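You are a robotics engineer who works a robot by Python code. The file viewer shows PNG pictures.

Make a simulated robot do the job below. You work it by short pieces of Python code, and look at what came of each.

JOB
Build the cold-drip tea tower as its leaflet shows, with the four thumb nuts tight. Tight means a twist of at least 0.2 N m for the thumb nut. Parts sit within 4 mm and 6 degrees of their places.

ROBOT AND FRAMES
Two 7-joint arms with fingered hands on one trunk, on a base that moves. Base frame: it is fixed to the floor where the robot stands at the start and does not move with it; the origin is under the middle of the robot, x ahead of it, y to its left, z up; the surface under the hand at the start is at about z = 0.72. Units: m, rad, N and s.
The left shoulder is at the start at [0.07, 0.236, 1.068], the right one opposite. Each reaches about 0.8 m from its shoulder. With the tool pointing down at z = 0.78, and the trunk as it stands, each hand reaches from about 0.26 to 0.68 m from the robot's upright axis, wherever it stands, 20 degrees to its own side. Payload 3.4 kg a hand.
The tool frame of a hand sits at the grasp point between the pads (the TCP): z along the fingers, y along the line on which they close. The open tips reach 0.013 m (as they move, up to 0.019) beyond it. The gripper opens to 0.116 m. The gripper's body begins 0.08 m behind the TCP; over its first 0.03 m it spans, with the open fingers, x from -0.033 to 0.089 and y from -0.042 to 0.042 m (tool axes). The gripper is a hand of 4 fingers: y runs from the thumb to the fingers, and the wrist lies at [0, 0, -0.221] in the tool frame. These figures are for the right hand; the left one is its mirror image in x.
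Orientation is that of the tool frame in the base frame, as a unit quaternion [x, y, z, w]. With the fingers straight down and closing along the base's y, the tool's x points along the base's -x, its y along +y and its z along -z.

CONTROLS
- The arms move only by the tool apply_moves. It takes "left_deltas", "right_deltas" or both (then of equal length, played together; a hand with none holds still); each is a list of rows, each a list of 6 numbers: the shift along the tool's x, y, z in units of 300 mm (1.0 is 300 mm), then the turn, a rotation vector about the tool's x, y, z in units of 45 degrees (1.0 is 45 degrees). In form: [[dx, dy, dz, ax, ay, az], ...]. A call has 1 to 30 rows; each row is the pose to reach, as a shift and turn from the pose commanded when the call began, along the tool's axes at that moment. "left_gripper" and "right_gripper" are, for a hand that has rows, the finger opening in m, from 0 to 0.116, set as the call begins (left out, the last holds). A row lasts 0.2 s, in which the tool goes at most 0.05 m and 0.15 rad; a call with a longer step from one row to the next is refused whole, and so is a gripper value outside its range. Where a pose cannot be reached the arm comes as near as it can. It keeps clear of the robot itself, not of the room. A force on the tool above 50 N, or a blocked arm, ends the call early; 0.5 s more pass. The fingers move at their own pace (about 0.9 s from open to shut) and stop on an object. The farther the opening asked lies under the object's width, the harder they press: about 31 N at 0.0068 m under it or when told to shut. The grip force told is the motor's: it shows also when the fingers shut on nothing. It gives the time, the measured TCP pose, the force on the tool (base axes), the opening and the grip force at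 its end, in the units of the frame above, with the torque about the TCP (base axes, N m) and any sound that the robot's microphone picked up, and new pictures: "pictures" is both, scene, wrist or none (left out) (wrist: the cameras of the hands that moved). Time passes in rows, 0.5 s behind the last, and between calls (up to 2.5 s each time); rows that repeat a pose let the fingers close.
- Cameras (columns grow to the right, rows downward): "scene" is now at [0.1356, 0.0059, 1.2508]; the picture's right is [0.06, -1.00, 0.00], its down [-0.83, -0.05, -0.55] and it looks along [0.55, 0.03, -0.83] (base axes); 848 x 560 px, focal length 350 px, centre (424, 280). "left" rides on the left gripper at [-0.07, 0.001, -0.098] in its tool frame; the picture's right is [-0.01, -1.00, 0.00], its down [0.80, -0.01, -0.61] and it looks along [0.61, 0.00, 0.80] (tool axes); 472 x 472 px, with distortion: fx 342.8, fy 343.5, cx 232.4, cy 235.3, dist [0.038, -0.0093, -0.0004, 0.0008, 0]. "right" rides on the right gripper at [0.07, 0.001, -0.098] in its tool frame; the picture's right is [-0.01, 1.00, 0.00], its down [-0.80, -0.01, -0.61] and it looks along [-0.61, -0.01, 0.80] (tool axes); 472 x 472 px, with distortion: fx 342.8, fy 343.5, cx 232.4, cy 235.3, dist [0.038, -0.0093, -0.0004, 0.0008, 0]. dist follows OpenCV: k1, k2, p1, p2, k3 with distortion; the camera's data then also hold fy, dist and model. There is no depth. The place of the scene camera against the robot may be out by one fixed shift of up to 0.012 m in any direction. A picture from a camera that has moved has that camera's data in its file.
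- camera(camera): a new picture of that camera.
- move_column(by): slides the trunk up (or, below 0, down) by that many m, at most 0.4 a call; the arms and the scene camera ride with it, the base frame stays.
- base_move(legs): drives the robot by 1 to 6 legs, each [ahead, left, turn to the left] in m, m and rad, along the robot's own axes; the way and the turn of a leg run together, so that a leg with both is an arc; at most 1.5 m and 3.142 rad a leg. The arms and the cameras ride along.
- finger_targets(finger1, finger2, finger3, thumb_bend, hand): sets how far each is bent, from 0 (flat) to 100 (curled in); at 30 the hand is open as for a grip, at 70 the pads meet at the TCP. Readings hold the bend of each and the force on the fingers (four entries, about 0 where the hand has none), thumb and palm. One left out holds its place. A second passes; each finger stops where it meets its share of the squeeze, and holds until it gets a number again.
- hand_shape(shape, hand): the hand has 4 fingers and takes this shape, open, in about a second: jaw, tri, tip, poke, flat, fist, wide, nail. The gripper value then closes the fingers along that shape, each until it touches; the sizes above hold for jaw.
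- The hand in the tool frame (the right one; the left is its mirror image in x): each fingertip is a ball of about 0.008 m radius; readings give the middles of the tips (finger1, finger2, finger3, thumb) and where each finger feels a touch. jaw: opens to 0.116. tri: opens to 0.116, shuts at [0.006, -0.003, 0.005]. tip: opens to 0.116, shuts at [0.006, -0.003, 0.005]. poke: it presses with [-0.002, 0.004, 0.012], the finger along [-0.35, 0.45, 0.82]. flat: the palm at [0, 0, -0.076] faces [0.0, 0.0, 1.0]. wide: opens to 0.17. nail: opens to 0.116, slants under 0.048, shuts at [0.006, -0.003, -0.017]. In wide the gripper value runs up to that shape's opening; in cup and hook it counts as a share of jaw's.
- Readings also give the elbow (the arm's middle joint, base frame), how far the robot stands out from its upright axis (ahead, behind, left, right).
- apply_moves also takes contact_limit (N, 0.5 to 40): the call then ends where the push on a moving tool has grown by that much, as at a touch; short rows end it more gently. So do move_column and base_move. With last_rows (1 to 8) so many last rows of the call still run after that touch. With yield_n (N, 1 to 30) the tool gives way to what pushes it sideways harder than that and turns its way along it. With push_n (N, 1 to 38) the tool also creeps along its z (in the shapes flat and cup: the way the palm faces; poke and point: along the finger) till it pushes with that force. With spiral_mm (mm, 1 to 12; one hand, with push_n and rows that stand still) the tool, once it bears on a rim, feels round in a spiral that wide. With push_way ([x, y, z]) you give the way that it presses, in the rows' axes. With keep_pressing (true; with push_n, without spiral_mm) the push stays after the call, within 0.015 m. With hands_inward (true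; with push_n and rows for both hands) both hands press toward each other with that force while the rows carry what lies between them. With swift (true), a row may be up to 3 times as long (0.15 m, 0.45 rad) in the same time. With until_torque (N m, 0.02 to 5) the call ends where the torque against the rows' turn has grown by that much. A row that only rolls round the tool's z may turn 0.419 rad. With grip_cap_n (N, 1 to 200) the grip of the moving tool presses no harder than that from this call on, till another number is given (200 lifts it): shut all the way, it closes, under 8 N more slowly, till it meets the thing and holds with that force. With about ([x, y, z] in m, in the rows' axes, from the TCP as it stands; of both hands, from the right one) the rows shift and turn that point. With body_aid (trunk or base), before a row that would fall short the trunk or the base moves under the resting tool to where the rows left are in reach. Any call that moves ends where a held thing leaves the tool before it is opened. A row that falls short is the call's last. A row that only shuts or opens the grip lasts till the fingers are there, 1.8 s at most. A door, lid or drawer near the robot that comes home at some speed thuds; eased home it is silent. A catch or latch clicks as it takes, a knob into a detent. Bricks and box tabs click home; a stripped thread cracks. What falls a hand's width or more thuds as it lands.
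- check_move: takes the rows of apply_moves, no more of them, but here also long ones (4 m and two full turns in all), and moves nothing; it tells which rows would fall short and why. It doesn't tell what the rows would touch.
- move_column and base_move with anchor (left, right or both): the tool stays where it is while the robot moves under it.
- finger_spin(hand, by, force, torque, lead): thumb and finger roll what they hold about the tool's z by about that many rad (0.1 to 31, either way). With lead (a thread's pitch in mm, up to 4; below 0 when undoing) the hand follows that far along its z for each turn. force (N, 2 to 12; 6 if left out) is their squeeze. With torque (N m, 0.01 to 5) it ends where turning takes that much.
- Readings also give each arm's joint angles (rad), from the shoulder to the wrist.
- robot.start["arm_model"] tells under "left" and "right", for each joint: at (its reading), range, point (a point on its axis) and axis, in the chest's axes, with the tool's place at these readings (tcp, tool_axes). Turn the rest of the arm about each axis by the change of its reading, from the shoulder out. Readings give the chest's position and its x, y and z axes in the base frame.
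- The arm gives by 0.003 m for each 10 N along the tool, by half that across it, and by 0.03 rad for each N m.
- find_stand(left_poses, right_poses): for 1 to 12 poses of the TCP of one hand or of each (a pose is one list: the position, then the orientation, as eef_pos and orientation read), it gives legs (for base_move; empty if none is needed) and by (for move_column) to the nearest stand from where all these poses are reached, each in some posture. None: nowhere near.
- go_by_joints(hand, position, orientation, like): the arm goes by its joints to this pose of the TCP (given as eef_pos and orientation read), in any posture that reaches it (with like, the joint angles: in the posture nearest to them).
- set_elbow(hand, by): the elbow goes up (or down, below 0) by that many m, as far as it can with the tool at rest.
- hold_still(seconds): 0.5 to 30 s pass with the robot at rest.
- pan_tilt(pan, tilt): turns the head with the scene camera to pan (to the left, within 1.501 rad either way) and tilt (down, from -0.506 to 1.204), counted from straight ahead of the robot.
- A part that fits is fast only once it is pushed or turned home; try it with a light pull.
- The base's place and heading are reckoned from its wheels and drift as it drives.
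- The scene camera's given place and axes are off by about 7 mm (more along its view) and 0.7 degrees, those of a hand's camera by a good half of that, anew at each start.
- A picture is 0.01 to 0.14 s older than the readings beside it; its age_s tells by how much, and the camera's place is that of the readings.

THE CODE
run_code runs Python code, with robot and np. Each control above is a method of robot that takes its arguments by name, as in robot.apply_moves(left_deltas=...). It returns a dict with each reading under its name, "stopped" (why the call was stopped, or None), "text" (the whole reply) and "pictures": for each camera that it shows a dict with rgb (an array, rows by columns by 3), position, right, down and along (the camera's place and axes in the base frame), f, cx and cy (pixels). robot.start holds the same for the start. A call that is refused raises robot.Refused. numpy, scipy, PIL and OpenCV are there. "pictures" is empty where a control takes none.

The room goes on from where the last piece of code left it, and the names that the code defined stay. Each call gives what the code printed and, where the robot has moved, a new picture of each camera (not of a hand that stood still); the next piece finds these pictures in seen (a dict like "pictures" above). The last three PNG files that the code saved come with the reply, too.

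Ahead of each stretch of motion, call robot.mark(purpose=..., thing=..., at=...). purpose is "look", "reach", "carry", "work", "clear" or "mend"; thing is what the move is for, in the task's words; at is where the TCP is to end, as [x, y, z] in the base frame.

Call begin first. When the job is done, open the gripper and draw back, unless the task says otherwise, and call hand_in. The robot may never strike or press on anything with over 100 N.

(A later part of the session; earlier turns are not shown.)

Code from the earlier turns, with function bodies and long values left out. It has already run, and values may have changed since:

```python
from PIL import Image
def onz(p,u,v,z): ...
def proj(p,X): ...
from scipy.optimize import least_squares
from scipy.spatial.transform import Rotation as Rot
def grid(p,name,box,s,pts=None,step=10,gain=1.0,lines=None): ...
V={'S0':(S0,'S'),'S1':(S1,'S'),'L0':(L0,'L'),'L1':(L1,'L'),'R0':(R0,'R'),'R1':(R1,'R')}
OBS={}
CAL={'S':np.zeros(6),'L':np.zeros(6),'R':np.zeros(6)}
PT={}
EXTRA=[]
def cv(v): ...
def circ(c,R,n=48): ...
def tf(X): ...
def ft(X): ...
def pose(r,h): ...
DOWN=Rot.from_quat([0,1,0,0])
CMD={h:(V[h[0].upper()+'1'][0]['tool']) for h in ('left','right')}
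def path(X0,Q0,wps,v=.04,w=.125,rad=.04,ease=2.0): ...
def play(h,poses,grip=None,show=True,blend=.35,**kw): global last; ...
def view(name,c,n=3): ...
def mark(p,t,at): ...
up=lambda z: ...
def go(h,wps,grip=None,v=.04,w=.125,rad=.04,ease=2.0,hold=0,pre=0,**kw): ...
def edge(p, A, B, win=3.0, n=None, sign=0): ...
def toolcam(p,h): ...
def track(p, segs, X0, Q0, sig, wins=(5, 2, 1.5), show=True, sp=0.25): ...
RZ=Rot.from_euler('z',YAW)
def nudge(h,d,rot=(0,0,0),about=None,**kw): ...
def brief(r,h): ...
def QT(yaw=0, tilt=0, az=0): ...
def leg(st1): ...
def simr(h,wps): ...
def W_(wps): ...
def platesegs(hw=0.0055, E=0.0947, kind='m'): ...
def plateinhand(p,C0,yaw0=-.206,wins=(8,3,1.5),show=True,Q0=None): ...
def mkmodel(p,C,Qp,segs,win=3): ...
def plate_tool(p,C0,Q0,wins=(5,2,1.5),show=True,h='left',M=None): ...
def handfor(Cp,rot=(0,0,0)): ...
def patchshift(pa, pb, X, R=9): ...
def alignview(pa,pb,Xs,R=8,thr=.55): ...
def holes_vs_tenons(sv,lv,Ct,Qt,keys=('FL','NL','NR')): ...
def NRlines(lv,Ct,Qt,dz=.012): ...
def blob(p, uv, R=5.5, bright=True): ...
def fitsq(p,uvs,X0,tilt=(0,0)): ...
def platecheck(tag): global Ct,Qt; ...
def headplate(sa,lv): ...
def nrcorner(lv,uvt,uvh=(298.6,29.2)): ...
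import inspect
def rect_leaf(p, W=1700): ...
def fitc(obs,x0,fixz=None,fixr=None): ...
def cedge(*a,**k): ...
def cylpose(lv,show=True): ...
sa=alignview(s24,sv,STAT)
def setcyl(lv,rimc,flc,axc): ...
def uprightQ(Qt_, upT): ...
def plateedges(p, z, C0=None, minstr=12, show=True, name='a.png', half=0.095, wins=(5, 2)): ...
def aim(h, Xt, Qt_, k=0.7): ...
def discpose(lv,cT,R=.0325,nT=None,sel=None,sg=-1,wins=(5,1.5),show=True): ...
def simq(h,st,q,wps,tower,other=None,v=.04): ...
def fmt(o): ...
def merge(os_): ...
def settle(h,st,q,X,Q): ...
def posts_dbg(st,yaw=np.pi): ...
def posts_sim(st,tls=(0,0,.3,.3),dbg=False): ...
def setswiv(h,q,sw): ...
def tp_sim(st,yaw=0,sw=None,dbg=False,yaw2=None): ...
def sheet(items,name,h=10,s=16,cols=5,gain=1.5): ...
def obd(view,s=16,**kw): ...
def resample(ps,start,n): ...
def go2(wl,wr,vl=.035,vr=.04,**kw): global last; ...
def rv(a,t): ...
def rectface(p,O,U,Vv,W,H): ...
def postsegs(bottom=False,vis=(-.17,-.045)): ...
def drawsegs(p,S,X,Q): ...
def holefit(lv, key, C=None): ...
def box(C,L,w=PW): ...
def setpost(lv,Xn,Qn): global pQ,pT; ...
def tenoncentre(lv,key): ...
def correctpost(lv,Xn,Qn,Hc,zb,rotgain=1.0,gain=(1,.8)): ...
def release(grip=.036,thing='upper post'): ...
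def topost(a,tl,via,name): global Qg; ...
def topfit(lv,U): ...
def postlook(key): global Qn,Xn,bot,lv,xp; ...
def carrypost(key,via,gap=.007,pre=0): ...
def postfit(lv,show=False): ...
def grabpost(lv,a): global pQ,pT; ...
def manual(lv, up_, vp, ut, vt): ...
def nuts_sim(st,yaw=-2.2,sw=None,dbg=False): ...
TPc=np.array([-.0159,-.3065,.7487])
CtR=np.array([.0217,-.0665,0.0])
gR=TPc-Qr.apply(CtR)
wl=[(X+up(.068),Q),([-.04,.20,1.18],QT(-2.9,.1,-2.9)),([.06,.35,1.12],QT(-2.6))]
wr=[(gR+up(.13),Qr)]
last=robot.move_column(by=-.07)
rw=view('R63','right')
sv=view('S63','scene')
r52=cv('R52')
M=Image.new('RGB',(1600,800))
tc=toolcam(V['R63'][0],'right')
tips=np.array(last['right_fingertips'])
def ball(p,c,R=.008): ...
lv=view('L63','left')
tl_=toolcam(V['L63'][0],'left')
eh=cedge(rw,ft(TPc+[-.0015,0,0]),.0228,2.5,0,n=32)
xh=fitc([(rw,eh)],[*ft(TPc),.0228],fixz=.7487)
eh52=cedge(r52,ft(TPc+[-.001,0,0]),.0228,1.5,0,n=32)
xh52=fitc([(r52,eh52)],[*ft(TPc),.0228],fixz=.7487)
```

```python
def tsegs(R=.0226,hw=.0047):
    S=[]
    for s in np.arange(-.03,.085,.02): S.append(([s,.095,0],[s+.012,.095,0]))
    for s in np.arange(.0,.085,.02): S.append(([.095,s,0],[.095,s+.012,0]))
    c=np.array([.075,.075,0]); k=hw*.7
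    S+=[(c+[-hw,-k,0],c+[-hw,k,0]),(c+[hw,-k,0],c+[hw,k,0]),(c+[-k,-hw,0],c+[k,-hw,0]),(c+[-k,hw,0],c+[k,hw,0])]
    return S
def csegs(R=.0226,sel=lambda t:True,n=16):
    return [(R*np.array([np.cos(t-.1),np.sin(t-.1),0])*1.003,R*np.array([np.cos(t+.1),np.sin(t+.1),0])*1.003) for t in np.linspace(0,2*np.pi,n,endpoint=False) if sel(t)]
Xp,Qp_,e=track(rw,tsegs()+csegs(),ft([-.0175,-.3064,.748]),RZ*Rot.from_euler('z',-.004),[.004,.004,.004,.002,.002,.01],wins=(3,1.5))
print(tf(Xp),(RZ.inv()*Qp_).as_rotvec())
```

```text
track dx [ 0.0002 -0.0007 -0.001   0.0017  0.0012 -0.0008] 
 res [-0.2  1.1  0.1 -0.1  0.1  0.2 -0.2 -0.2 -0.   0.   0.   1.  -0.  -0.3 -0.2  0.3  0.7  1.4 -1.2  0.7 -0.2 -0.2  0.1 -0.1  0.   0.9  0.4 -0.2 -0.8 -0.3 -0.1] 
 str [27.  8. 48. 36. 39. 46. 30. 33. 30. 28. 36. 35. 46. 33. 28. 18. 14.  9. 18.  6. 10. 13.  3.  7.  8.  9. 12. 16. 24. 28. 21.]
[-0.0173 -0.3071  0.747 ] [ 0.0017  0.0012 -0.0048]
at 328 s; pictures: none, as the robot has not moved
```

```python
TPc=tf(Xp); Qr=QT(.2-.005); gR=TPc-Qr.apply(CtR)+up(.0003); print(gR)
r=go('right',[aim('right',gR+up(.014),Qr)],v=.016,ease=1.5,show=False)
r=go('right',[aim('right',gR,Qr)],v=.004,ease=0,contact_limit=4)
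rw=view('R64','right')
Xp,Qp_,e=track(rw,tsegs()[3:],ft(TPc),RZ*Rot.from_euler('z',-.005),[.003,.003,.001,.002,.002,.005],wins=(3,1.5),show=False)
X,Q=rw['tool']; print('plate in tool',Q.inv().apply(Xp-X))
```

```text
[-0.0089 -0.2377  0.7473]
right t 330.7 tab [-0.0087 -0.2385  0.7468] lean [ 0.004 -0.001] yaw 0.196 F [0.2, -1.6, -0.5] T [0.0, -0.01, 0.01] gap 0.0982 ff [0.0, 0.0, 0.0, 0.1, 0.0, 0.0]
   q [0.929, 0.529, -1.703, 0.805, 1.447, -0.855, -1.745] elbow(tab) [-0.241 -0.216  1.169] chest [0.0334, 0.2542, 1.3238]
plate in tool [ 0.0243 -0.0657 -0.0013]
at 331 s; pictures: scene, right
```

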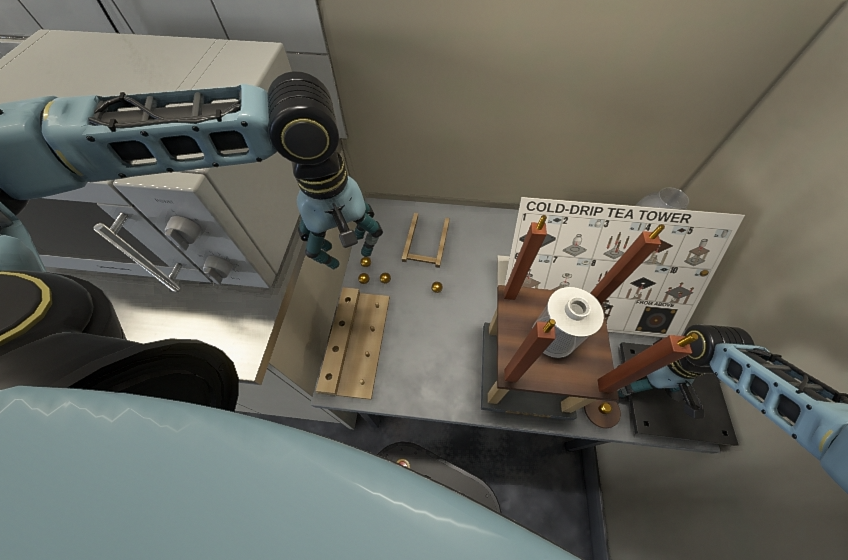

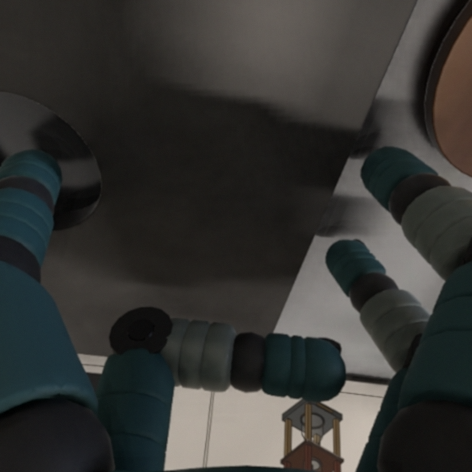

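```python
def rsegs():
    S=[([s,.095,0],[s+.006,.095,0]) for s in(-.062,-.052,-.042,-.032,-.022,-.012,0,.012,.024,.036)]
    S+=[([.095,s,0],[.095,s+.006,0]) for s in(-.012,-.004)]
    return S+csegs(sel=lambda t:.6<t<3.4,n=20)
Xp,Qp_,e=track(rw,rsegs(),ft(TPc),RZ*Rot.from_euler('z',-.005),[.003,.003,.001,.002,.002,.005],wins=(4,1.5))
X,Q=rw['tool']; print('plate in tool',Q.inv().apply(Xp-X),(Q.inv()*Qp_).apply([0,1,0]))
grid(rw,'a.png',(0,0,472,472),2,step=20,gain=2.4,lines=drawsegs(rw,rsegs(),Xp,Qp_))
```

```text
track dx [-0.0004  0.0003  0.0009  0.0005  0.0014 -0.0015] 
 res [-0.  -0.2  1.4 -1.1  0.2 -0.   0.   0.1  0.  -0.1  0.2 -1.5  1.3  0.2 -1.  -0.1  1.2 -0.3 -0.3  0.6  0.1] 
 str [38. 40. 12.  4. 63. 17.  6. 67. 71. 58.  0.  1. 12. 10. 18.  8. 17. 13. 18. 14. 14.]
plate in tool [ 0.0225 -0.0656 -0.0004] [-0.2005  0.9797 -0.0022]
at 331 s; pictures: a.png
```

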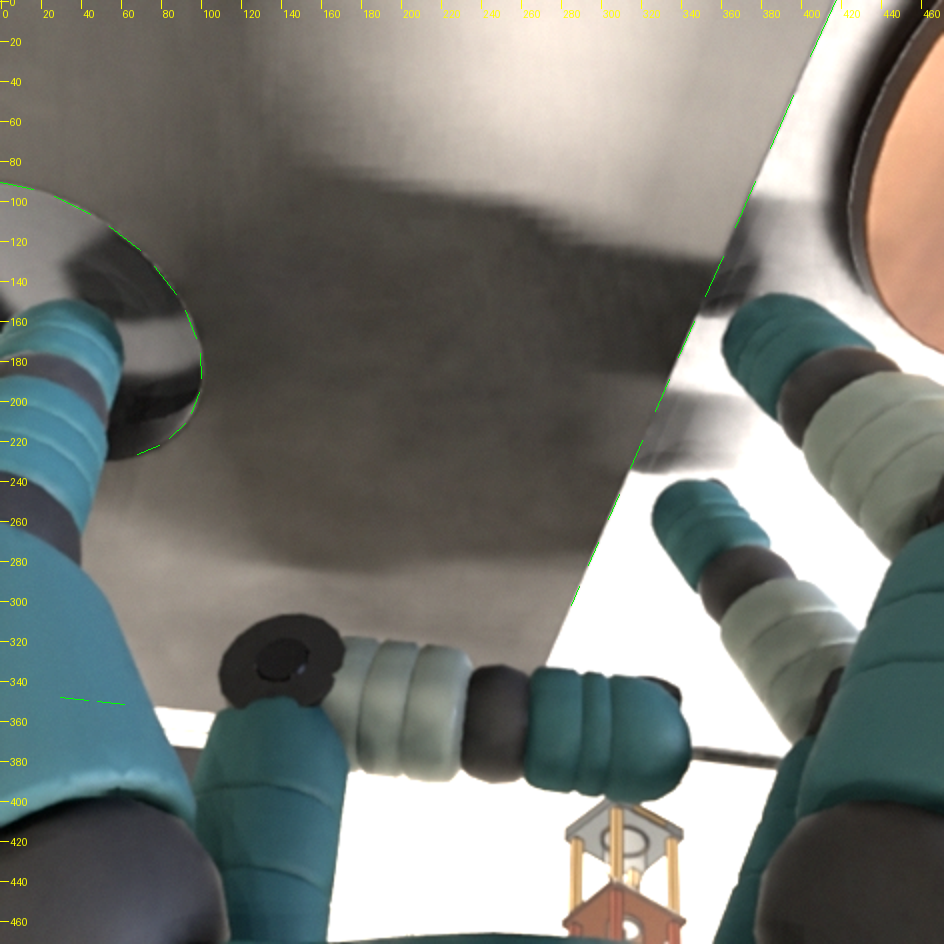

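```python
last=robot.finger_targets(finger1=51,finger2=56,thumb_bend=60,hand='right'); brief(last,'right'); print(last['right_bend'],last['right_fingertips'])
if last['right_finger forces'][4]<12:
    last=robot.hold_still(seconds=1.0); brief(last,'right'); print(last['right_bend'],last['right_fingertips'])
```

```text
right t 332.1 tab [-0.0088 -0.2384  0.7466] lean [-0.     0.002] yaw 0.194 F [-0.4, -0.4, 0.2] T [0.02, -0.12, -0.03] gap 0.0693 ff [11.4, 12.7, 0.0, 0.0, 24.9, 0.0]
   q [0.927, 0.524, -1.702, 0.794, 1.454, -0.86, -1.752] elbow(tab) [-0.239 -0.213  1.167] chest [0.0333, 0.2539, 1.3238]
   | right_touch: [[0.0209, 0.0412, 0.0038], [-0.0176, 0.0337, 0.0048], -, [0.0179, -0.032, 0.0077]]
[43.0, 48.0, 100.0, 39.0] [[0.019, 0.0468, 0.0037], [-0.0186, 0.0391, 0.005], [-0.0195, 0.0203, -0.0409], [0.0192, -0.0368, 0.0083]]
at 332 s; pictures: scene, right
```

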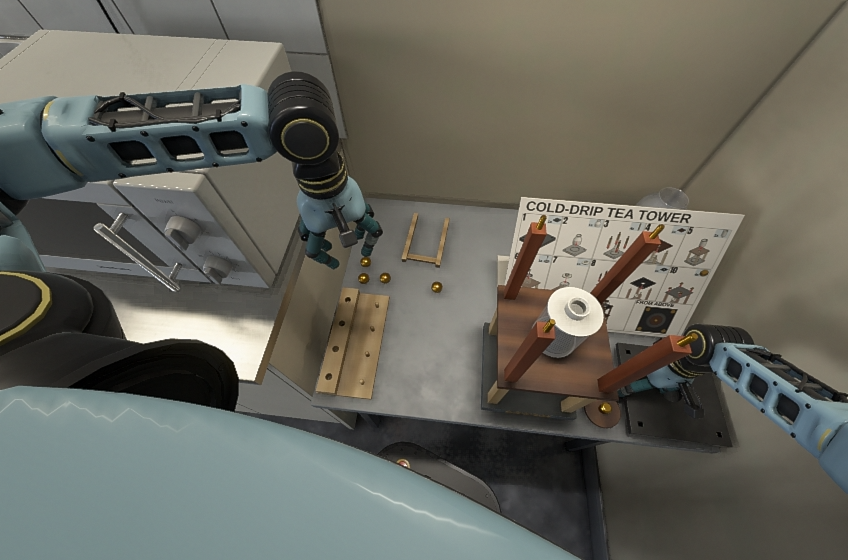

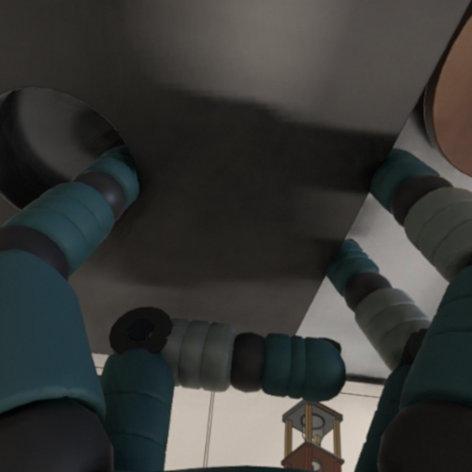

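```python
CMD['right']=pose(last,'right'); X,Q=CMD['right']
mark('carry','top plate',ft([.008,.058,1.13]))
ps=[(X+up(z),Q) for z in(.001,.004,.009,.016,.023,.028,.03,.03,.03)]
r=play('right',ps)
print(r['right_bend'],r['right_fingertips'])
rw=view('R65','right'); sv=view('S65','scene'); X,Q=rw['tool']
CtR=np.array([.0225,-.0545,-.0002]); QtR=Rot.from_euler('z',.2)*DOWN.inv()*Rot.identity()
QtR=(RZ*QT(.2)).inv()*RZ
def rsegs():
    S=[([s,.095,0],[s+.006,.095,0]) for s in(-.062,-.052,-.042,-.032,-.022,.008,.016,.05,.06)]
    S+=[([.095,s,0],[.095,s+.004,0]) for s in(-.004,.001)]
    return S+csegs(sel=lambda t:1.9<t<4.3,n=20)
Xp,Qp_,e=track(rw,rsegs(),X+Q.apply(CtR),Q*QtR,[.003,.003,.002,.03,.03,.02],wins=(8,3,1.5))
print('plate in tool',Q.inv().apply(Xp-X),'table',tf(Xp),(RZ.inv()*Qp_).as_rotvec())
grid(rw,'a.png',(0,0,472,472),2,step=20,gain=2.4,lines=drawsegs(rw,rsegs(),Xp,Qp_))
```

```text
right t 334.0 tab [-0.0095 -0.2384  0.7791] lean [-0.005  0.003] yaw 0.196 F [0.4, 0.6, -2.4] T [0.14, -0.03, -0.02] gap 0.0693 ff [11.4, 12.9, 0.0, 0.0, 24.3, 0.0]
   q [0.99, 0.635, -1.709, 1.002, 1.401, -0.92, -1.649] elbow(tab) [-0.25  -0.24   1.192] chest [0.0337, 0.2537, 1.3238]
   | right_touch: [[0.0204, 0.043, 0.0046], [-0.0171, 0.0355, 0.0047], -, [0.0177, -0.0315, 0.0073]]
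[42.0, 48.0, 100.0, 39.0] [[0.019, 0.0468, 0.0037], [-0.0193, 0.0398, 0.0047], [-0.0195, 0.0203, -0.0409], [0.0177, -0.0367, 0.0078]]
track dx [ 0.0005  0.0002 -0.0028  0.0391  0.0011 -0.0288] 
 res [ 0.6 -0.5 -0.5  0.   0.7 -0.3  0.1 -0.5  1.1  0.8 -0.6  0.1 -0.1 -0.2  0.1  0.   0.4 -0.3] 
 str [ 8.  9. 14. 40.  4.  2.  7. 42. 11.  1.  1. 21. 19. 28. 23. 14.  8.  1.]
plate in tool [ 0.0219 -0.0544  0.0026] table [-0.0199 -0.2953  0.7763] [ 0.0424  0.0044 -0.0343]
at 334 s; pictures: scene, right, a.png
```

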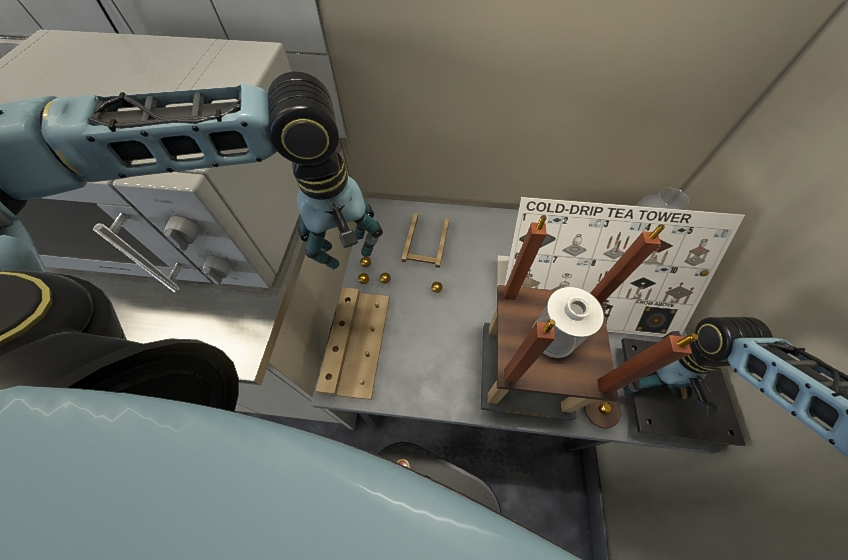

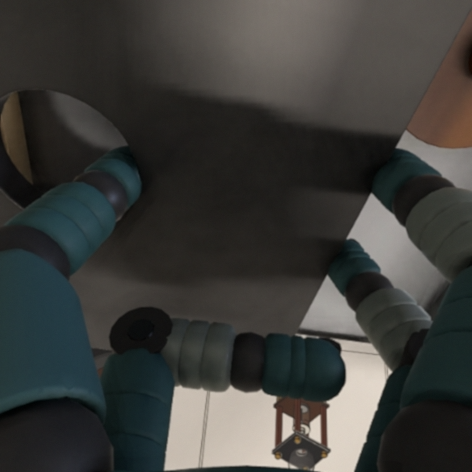

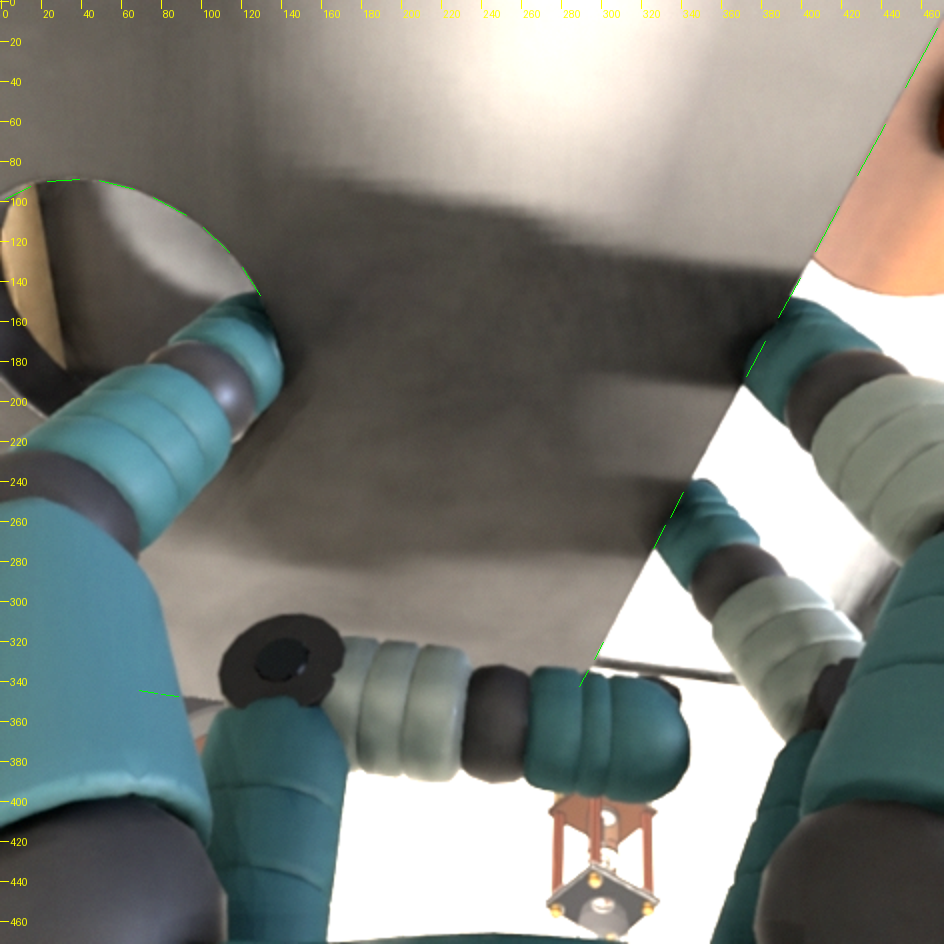

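```python
def track2(views,X0,Q0,sig,wins=(3,1.5),sp=.25,show=False):
    x=np.zeros(6); sig=np.array(sig,float); X0=np.array(X0,float)
    AB=[(np.array([s[0] for s in S],float),np.array([s[1] for s in S],float)) for _,S in views]
    def pr(x,i):
        Q=Q0*Rot.from_rotvec(x[3:]); X=X0+Q0.apply(x[:3]); A,B=AB[i]; p=views[i][0]; return proj(p,X+Q.apply(A)),proj(p,X+Q.apply(B)),proj(p,X+Q.apply((A+B)/2))
    for w in wins:
        E=[]
        for i,(p,S) in enumerate(views):
            a,b,_=pr(x,i)
            with np.errstate(all='ignore'): ee=[edge(p,a[j],b[j],w) for j in range(len(S))]
            e=np.array([z[0] for z in ee]); m=np.array([z[1] for z in ee]); ok=np.isfinite(e).all(1)&(m>4); e[~ok]=0; E.append((e,ok))
        def res(x):
            out=[]
            for i,(e,ok) in enumerate(E):
                a,b,m=pr(x,i); t=(b-a)/np.linalg.norm(b-a,axis=1)[:,None]; d=e-m; out.append((t[:,0]*d[:,1]-t[:,1]*d[:,0])/sp*ok)
            return np.concatenate(out+[x/sig])
        s=least_squares(res,x,x_scale=sig,loss='cauchy',f_scale=1.5); x=s.x
    if show: print((s.fun[:-6]*sp).round(1))
    return X0+Q0.apply(x[:3]),Q0*Rot.from_rotvec(x[3:])
sheet([(sv,ft([x,y,1.1416])) for x,y in((.074,.0745),(.074,-.0755),(-.076,.0745),(-.076,-.0755))],'a.png',h=14,s=14,cols=4,gain=1.3)
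grid(sv,'b.png',(610,325,760,455),7,step=10,gain=2,lines=drawsegs(sv,box(0,.012,.095)[:4]+[(np.array(s[0])+[x,y,0],np.array(s[1])+[x,y,0]) for x in(-.075,.075) for y in(-.075,.075) for s in box(0,0,.0047)[:4]],Xp,Qp_))
```

```text
at 334 s; pictures: t.png, a.png, b.png
```

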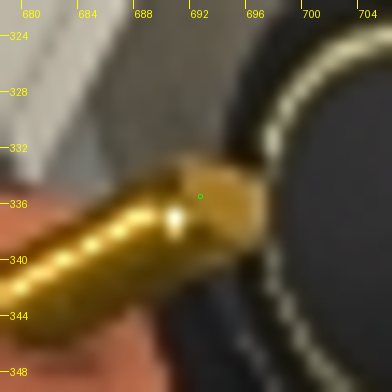

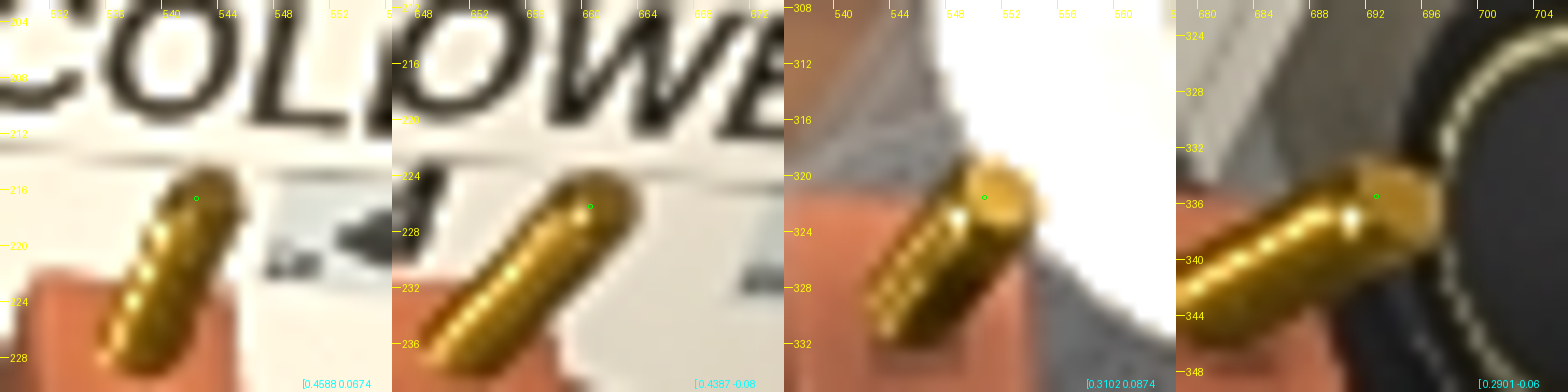

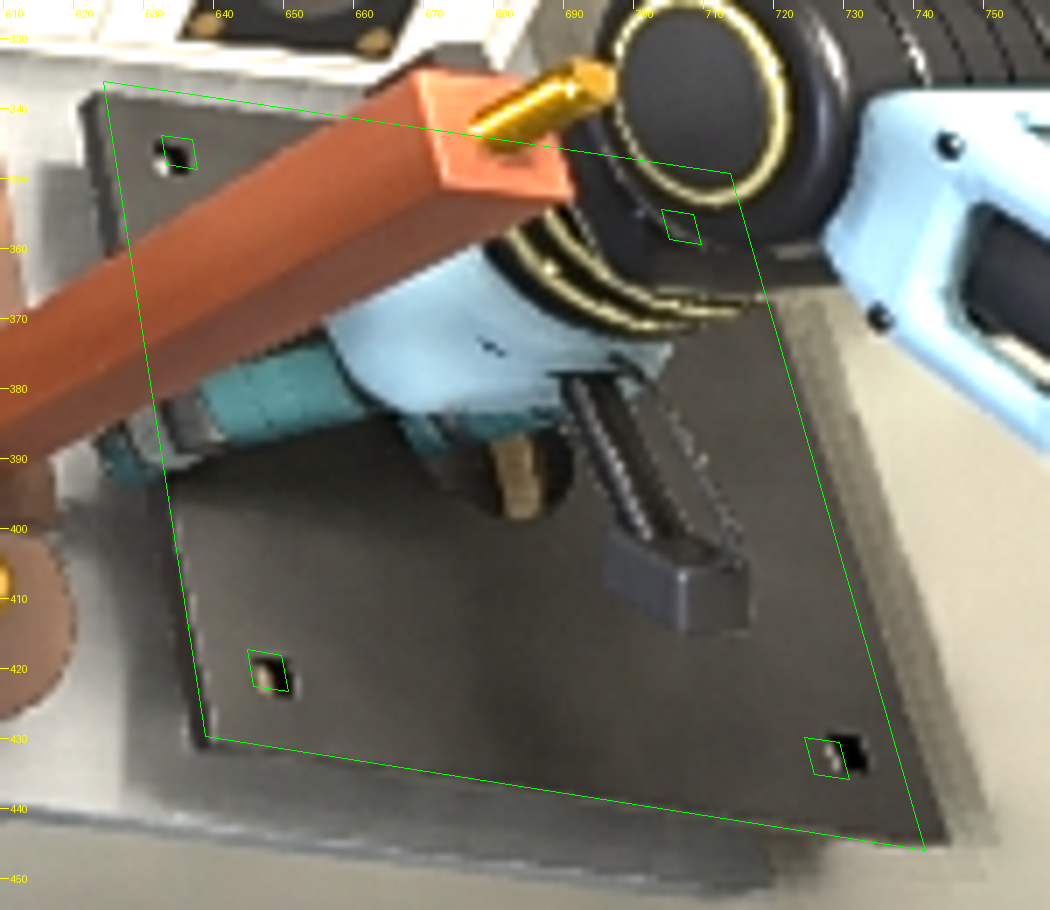

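```python
def hsegs(holes=((1,1),(-1,1),(-1,-1)),edges=None):
    S=[]; hw=.0047; k=hw*.6
    for sx,sy in holes:
        c=np.array([.075*sx,.075*sy,0]); S+=[(c+[-hw,-k,0],c+[-hw,k,0]),(c+[hw,-k,0],c+[hw,k,0]),(c+[-k,-hw,0],c+[k,-hw,0]),(c+[-k,hw,0],c+[k,hw,0])]
    return S+(edges or [])
E_=[([s,-.095,0],[s+.02,-.095,0]) for s in(-.09,-.06,-.03)]+[([.095,s,0],[.095,s+.015,0]) for s in(.075,.055)]+[([-.095,s,-.012],[-.095,s+.02,-.012]) for s in(-.08,-.04,0,.04)]
rs=[s for s in rsegs()]
X,Q=rw['tool']
Xp,Qp_=track2([(sv,hsegs(edges=E_)),(rw,rs)],X+Q.apply([.022,-.0545,.001]),RZ*Rot.from_rotvec([.015,0,-.02]),[.003,.003,.003,.03,.03,.03],wins=(3,2,1.5),show=True)
print('plate in tool',Q.inv().apply(Xp-X),'table',tf(Xp),(RZ.inv()*Qp_).as_rotvec())
grid(sv,'b.png',(610,325,760,455),7,step=10,gain=2,lines=drawsegs(sv,hsegs(edges=E_),Xp,Qp_))
SP={}
for k,(x,y),d in(('FL',(.074,.0745),(12,-5)),('FR',(.074,-.0755),(14,-5)),('NL',(-.076,.0745),(17,-2)),('NR',(-.076,-.0755),(24,3))):
    uv=proj(sv,ft([x,y,1.1416]))[0]+np.array(d)/14; SP[k]=uv; print(k,[tf(onz(sv,*uv,z)).round(4) for z in(1.1416,1.143)])
```

```text
[ 0.4  0.  -0.1  1.5  0.5  0.4 -0.1  1.7  0.5  0.3 -0.1  1.   0.1 -0.1  0.  -0.  -0.1  1.1  1.6  1.6  0.9  0.1  0.1 -0.8 -0.2  0.   0.   0.  -0.1  0.2 -0.
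  0.  -0.   0.1  0.   0.1 -1.   0.2  0. ]
plate in tool [ 0.0229 -0.0538  0.0002] table [-0.021  -0.2949  0.7787] [ 0.0095  0.0249 -0.019 ]
FL [array([0.0747, 0.0733, 1.1416]), array([0.0735, 0.0738, 1.143 ])]
FR [array([ 0.0747, -0.0769,  1.1416]), array([ 0.0735, -0.0758,  1.143 ])]
NL [array([-0.0757,  0.0732,  1.1416]), array([-0.0763,  0.0736,  1.143 ])]
NR [array([-0.0761, -0.0773,  1.1416]), array([-0.0767, -0.0762,  1.143 ])]
at 334 s; pictures: b.png
```

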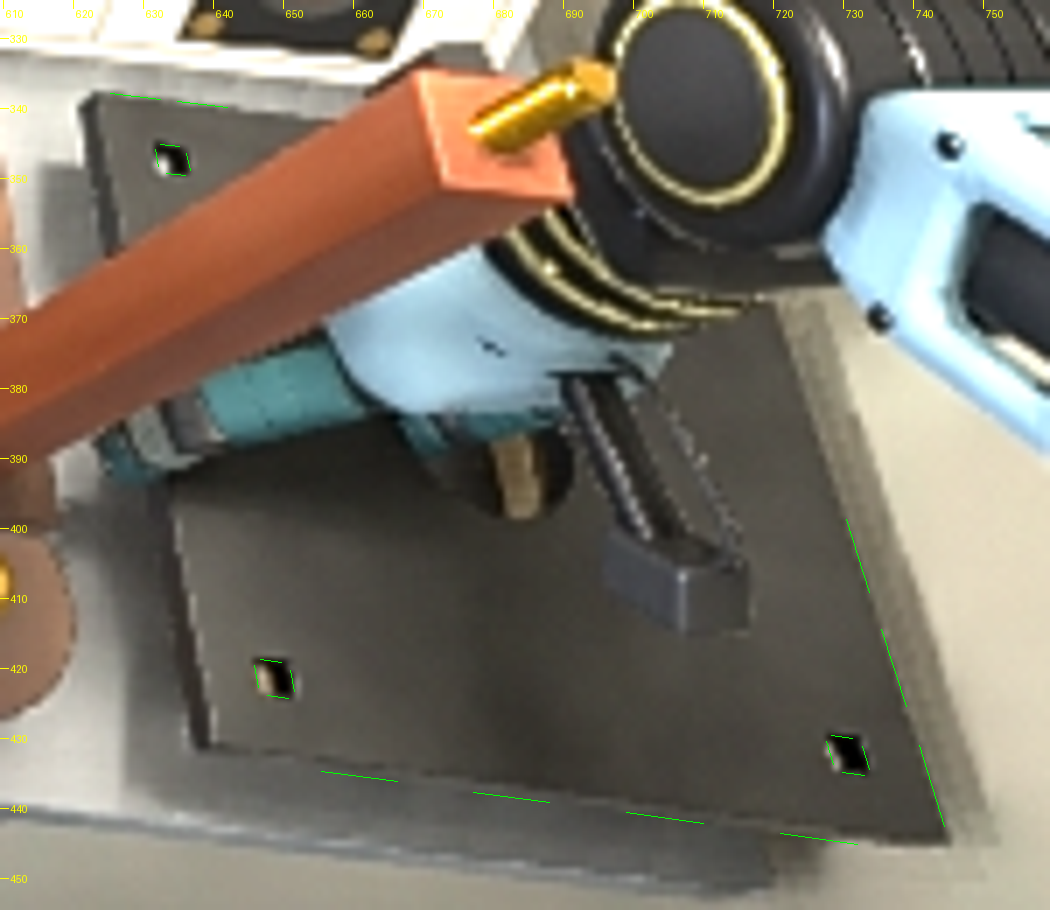

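```python
STC=np.array([-.0015,-.0011,1.143]); s65=sv
X,Q=rw['tool']; CtR=Q.inv().apply(Xp-X); QtR=Q.inv()*Qp_
def handR(C,rot=(0,0,0)):
    Qh=Rot.from_rotvec(rot)*QtR.inv(); return np.array(C)-Qh.apply(CtR),Qh
Xh,Qh=handR(STC+up(.012+.016),(.003,.008,0)); Xt=tf(CMD['right'][0]); Q0=RZ.inv()*CMD['right'][1]
wps=[(Xt+[0,.02,.10],Q0),([Xt[0],-.195,1.10],Qh),([Xt[0],-.18,1.205],Qh),([Xh[0],Xh[1]-.03,1.2],Qh),(Xh,Qh)]
print(Xh); simr('right',wps)
ps=path(*CMD['right'],W_(wps),v=.03,rad=.045,ease=2.5); print(len(ps))
# clearance of the plate's left-bottom edge from the tower
for x,q in ps:
    e=tf(x+q.apply(CtR+QtR.apply([0,.105,-.012])))
    if -.16<e[1]<-.04: print(e.round(3))
```

```text
[0.0095 0.0563 1.1711]
sim err 0.000 jl 0.23 sw 0.02 E [-0.16 -0.2   1.36] q [ 1.69  0.35 -1.49  1.77  1.69 -1.67 -0.7 ] {'wallR': 0.029, 'tower': 0.051}
25
[-0.02  -0.157  0.994]
[-0.02  -0.154  1.023]
[-0.02  -0.151  1.052]
[-0.02  -0.148  1.08 ]
[-0.02  -0.144  1.109]
[-0.02  -0.14   1.137]
[-0.02  -0.134  1.165]
[-0.019 -0.116  1.186]
[-0.016 -0.088  1.192]
[-0.014 -0.06   1.191]
at 334 s; pictures: none, as the robot has not moved
```

```python
r=go('right',W_(wps),v=.03,rad=.045,ease=2.5)
print(r['right_fingertips'])
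rw=view('R66','right'); sv=view('S66','scene'); X,Q=rw['tool']
Xp,Qp_=X+Q.apply(CtR),Q*QtR
grid(sv,'b.png',(515,170,790,370),5,step=10,gain=1.8,lines=drawsegs(sv,box(0,.012,.095)+hsegs(((1,1),(-1,1),(-1,-1),(1,-1))),Xp,Qp_))
```

```text
right t 339.9 tab [0.0109 0.0599 1.1684] lean [ 0.013 -0.006] yaw 0.212 F [-0.9, -0.3, -2.2] T [0.14, -0.06, -0.01] gap 0.0693 ff [11.5, 12.9, 0.0, 0.0, 24.4, 0.1]
   q [1.698, 0.356, -1.499, 1.77, 1.695, -1.658, -0.7] elbow(tab) [-0.164 -0.193  1.36 ] chest [0.0348, 0.2561, 1.3246]
   | right_touch: [[0.0197, 0.0431, 0.0036], [-0.0168, 0.0358, 0.0046], -, [0.0169, -0.0317, 0.0081]]
[[0.019, 0.0468, 0.0037], [-0.0193, 0.0398, 0.0047], [-0.0195, 0.0203, -0.0409], [0.0177, -0.0367, 0.0078]]
at 340 s; pictures: scene, right, b.png
```

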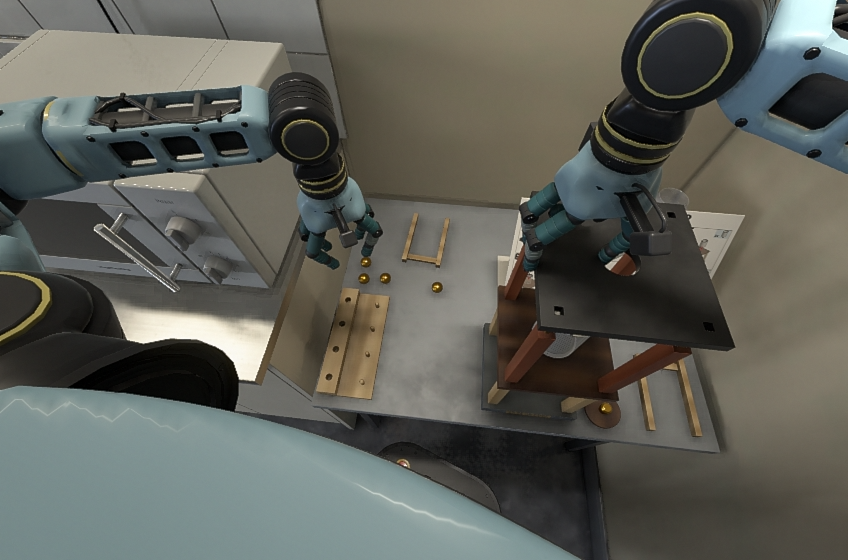

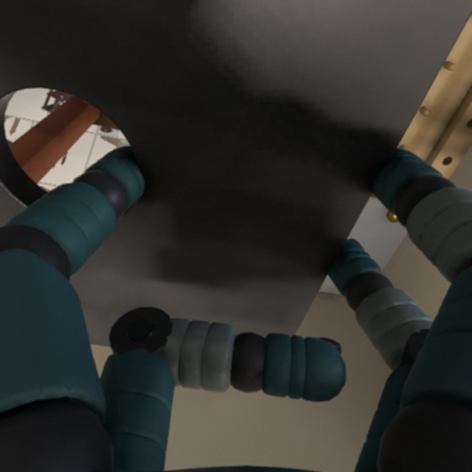

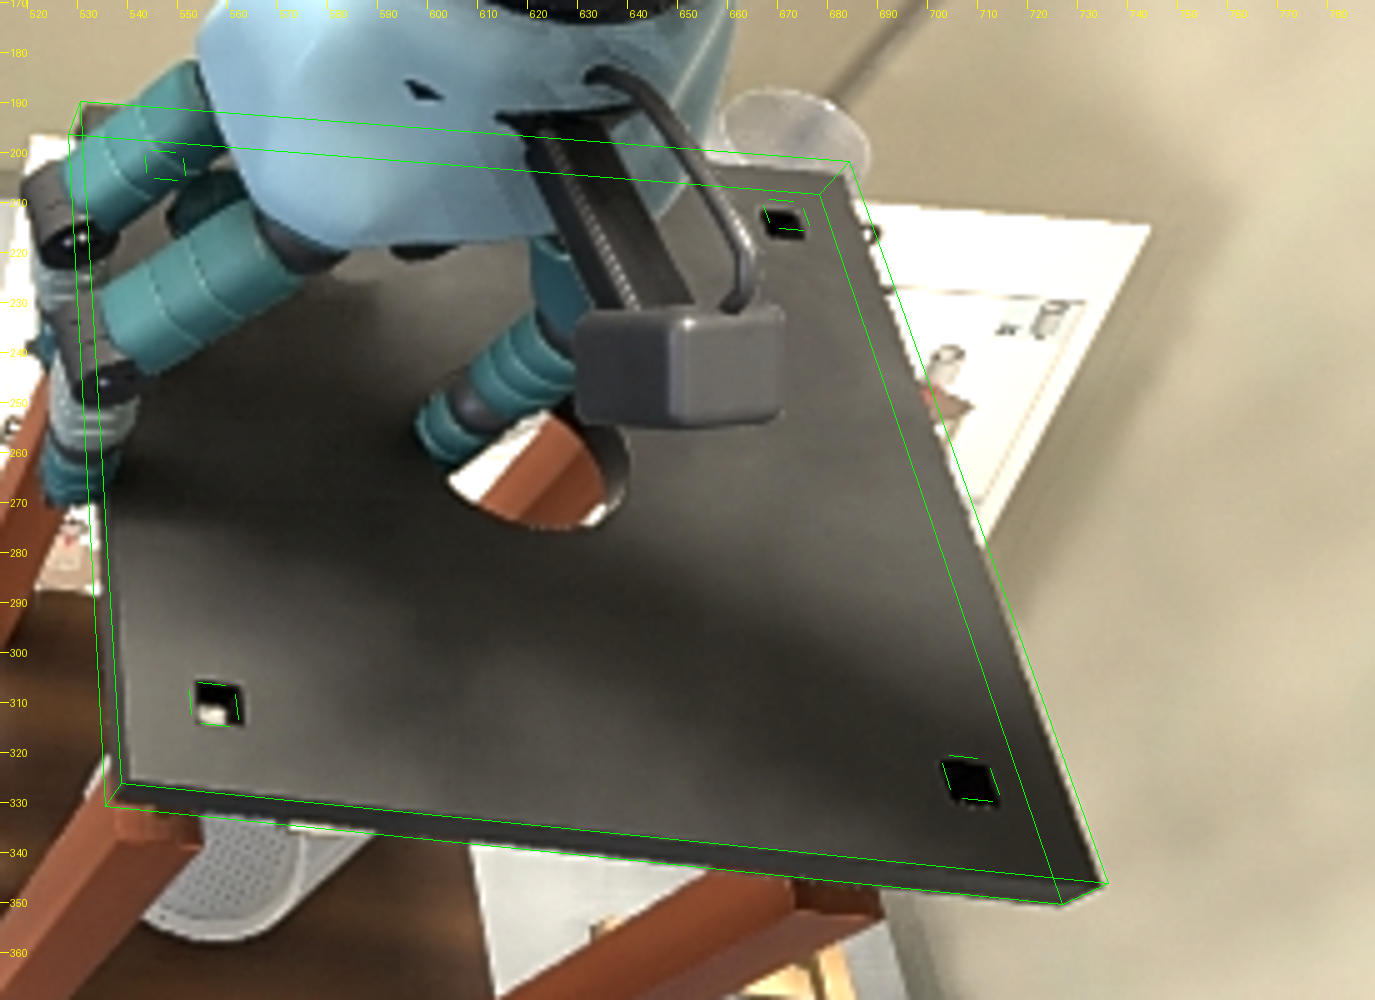

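```python
TH=.011
def hedges(TH=TH):
    return [([s,-.095,0],[s+.02,-.095,0]) for s in(-.09,-.06,-.03,0,.03,.06)]+[([.095,s,0],[.095,s+.012,0]) for s in(-.09,-.075)]+[([-.095,s,0],[-.095,s+.02,0]) for s in(-.08,-.04,0,.04,.07)]+[([s,.095,0],[s+.015,.095,0]) for s in(-.088,-.065)]
HS2=hsegs(((-1,1),(-1,-1),(1,-1)),hedges())+csegs(sel=lambda t:2.2<t<4.6,n=16)
STAT2=[ft(p) for p in([-.0955,.0945,.9235],[-.0955,-.0955,.9235],[-.076,.0745,.9235],[-.0695,-.155,.7565],[.2635,-.3594,.984],[.183,.2148,.74],[-.076,-.0755,.9235],[-.1,-.24,.73],[-.0955,.0945,.748],[.117,.353,.74])]
STAT2=[STAT2[i] for i in(0,1,2,3,4,5,6,8,9)]
def topcheck(show=True):
    global rw,sv,sa,Xp,Qp_,CtR,QtR
    rw=view('RP','right'); sv=view('SP','scene'); sa=alignview(s65,sv,STAT2); X,Q=rw['tool']
    Xp,Qp_=track2([(sa,HS2),(rw,rsegs())],X+Q.apply(CtR),Q*QtR,[.003,.003,.003,.03,.03,.03],wins=(2.5,1.5),show=show)
    Xh_,Qh_=track2([(sa,HS2)],Xp,Qp_,[.003,.003,.003,.03,.03,.03],wins=(1.5,1.5))
    print('joint',tf(Xp).round(4),(RZ.inv()*Qp_).as_rotvec().round(4),'head only',tf(Xh_).round(4),(RZ.inv()*Qh_).as_rotvec().round(4))
    CtR=Q.inv().apply(Xp-X); QtR=Q.inv()*Qp_; print('in tool',CtR.round(4))
    for k,s in(('FL',(1,1)),('FR',(1,-1)),('NL',(-1,1)),('NR',(-1,-1))):
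        h=tf(Xh_+Qh_.apply([.075*s[0],.075*s[1],-TH])); print(k,'stud-hole mm',(1e3*(tf(onz(s65,*SP[k],1.143))-h)).round(1))
    return Xh_,Qh_
Xh_,Qh_=topcheck()
grid(sa,'b.png',(515,190,750,365),6,step=10,gain=2,lines=drawsegs(sa,HS2+[([-.095,s,-TH],[-.095,s+.02,-TH]) for s in(-.02,.02)],Xh_,Qh_))
```

```text
align 7 [ 0.0002 -0.0001 -0.0001 -0.0002 -0.0001 -0.0002] [ 0.    0.08  0.53 -1.   -0.12  0.13  0.03 -0.04 -0.09  0.03 -0.07 -0.1   0.05  0.09]
[-0.   0.3  1.3  0.8 -0.1 -0.1  0.4  0.5 -0.3 -0.4  0.3  0.6 -0.2 -0.   0.1  0.1  0.1  0.1 -0.6 -0.6 -0.6  0.3  0.4  0.4  0.5  1.5  1.6 -0.2 -0.1  0.7  0.8
 -1.6 -1.   0.   0.   0.   0.2  0.   0.   0.  -0.2 -0.2 -0.   0.1  0.2  0.2  0.2  0.  -0.7 -1.3  0. ]
joint [-0.0002  0.0019  1.1676] [ 0.0106  0.0184 -0.0023] head only [ 0.0009 -0.0001  1.1656] [ 0.0132  0.017  -0.0031]
in tool [ 0.0231 -0.0536  0.0009]
FL stud-hole mm [ -2.5  -1.  -11.3]
FR stud-hole mm [-2.  -0.6 -9.4]
NL stud-hole mm [ -2.3  -1.6 -13.9]
NR stud-hole mm [ -2.2  -1.4 -11.9]
at 340 s; pictures: b.png
```

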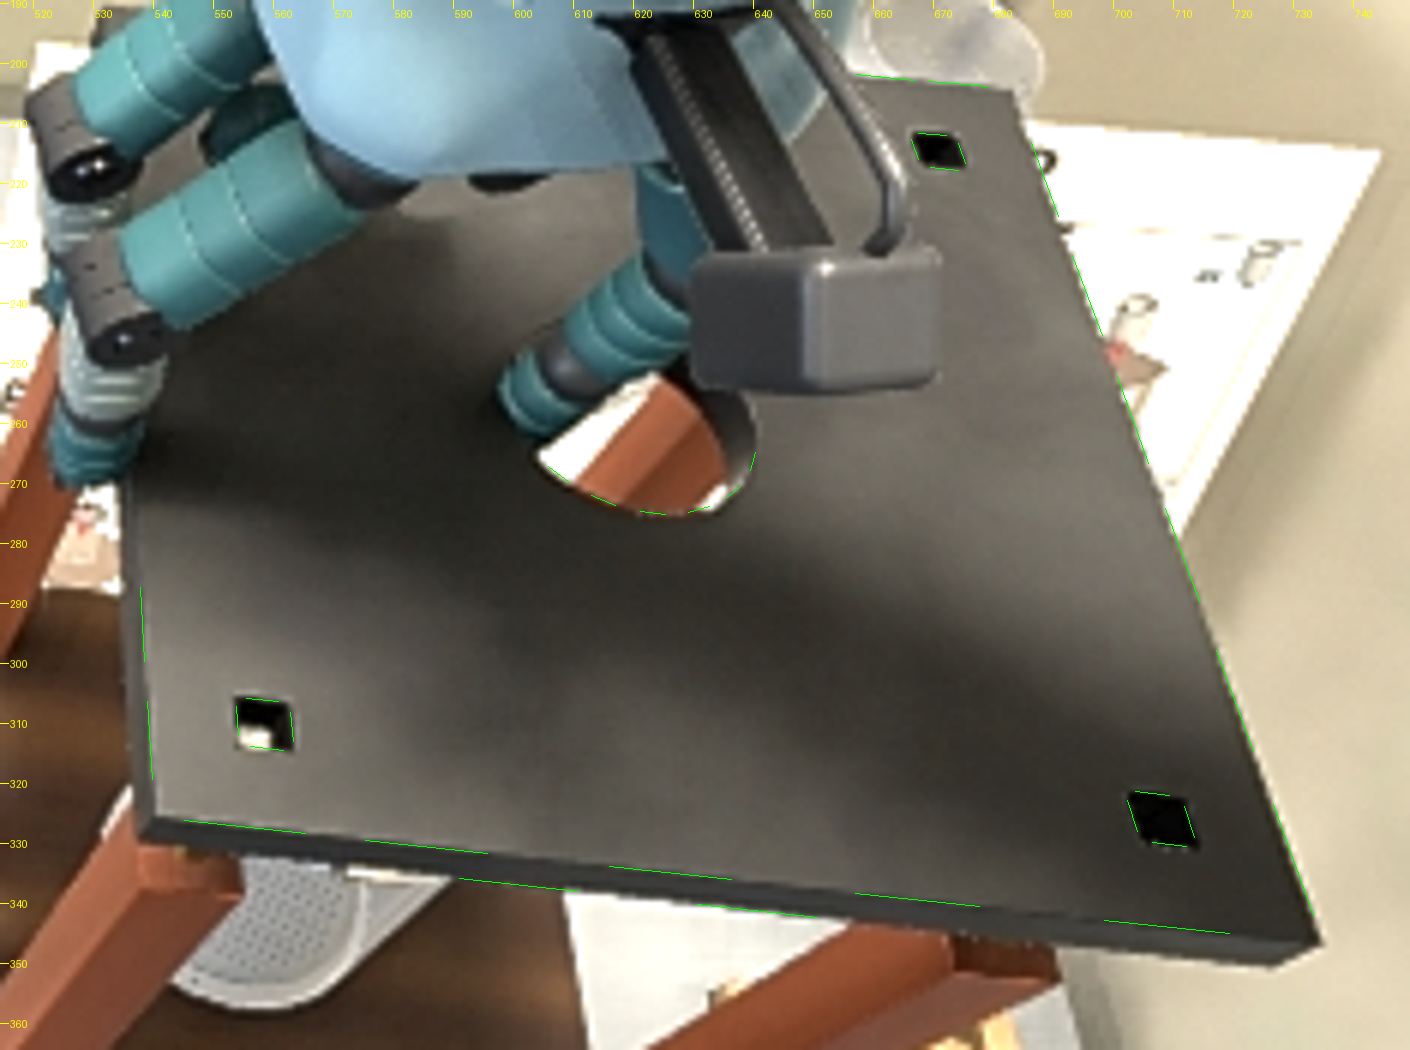

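```python
r=nudge('right',[-.0021,-.0011,-.008],rot=[-.012,-.016,.003],about=CtR,v=.003,w=.006,contact_limit=2.5)
Xh_,Qh_=topcheck(False)
grid(sa,'b.png',(515,190,750,365),6,step=10,gain=2,lines=drawsegs(sa,HS2,Xh_,Qh_))
```

```text
right t 341.1 tab [0.0083 0.0559 1.1607] lean [ 0.032 -0.021] yaw 0.215 F [0.5, 0.6, -2.5] T [0.13, -0.06, 0.01] gap 0.0693 ff [11.6, 12.8, 0.0, 0.0, 24.4, 0.1]
   q [1.693, 0.368, -1.513, 1.806, 1.665, -1.646, -0.681] elbow(tab) [-0.165 -0.199  1.359] chest [0.0348, 0.2561, 1.3246]
   | right_touch: [[0.0202, 0.043, 0.0043], [-0.0166, 0.0352, 0.0045], -, [0.0166, -0.0322, 0.0073]]
align 7 [ 0.0002 -0.0002 -0.0001 -0.0002 -0.0002 -0.0001] [-0.    0.08  0.48 -0.92 -0.11  0.13  0.03 -0.04 -0.08  0.04 -0.06 -0.1   0.04  0.07]
joint [-0.0033 -0.0003  1.1605] [-0.0128  0.002  -0.0031] head only [-0.0019 -0.0026  1.1591] [-0.0022 -0.0021 -0.0042]
in tool [ 0.0231 -0.0534  0.0006]
FL stud-hole mm [ 0.   1.7 -5.1]
FR stud-hole mm [ 0.7  2.1 -5.4]
NL stud-hole mm [ 0.2  0.9 -4.7]
NR stud-hole mm [ 0.5  1.1 -5.1]
at 341 s; pictures: scene, right, b.png
```

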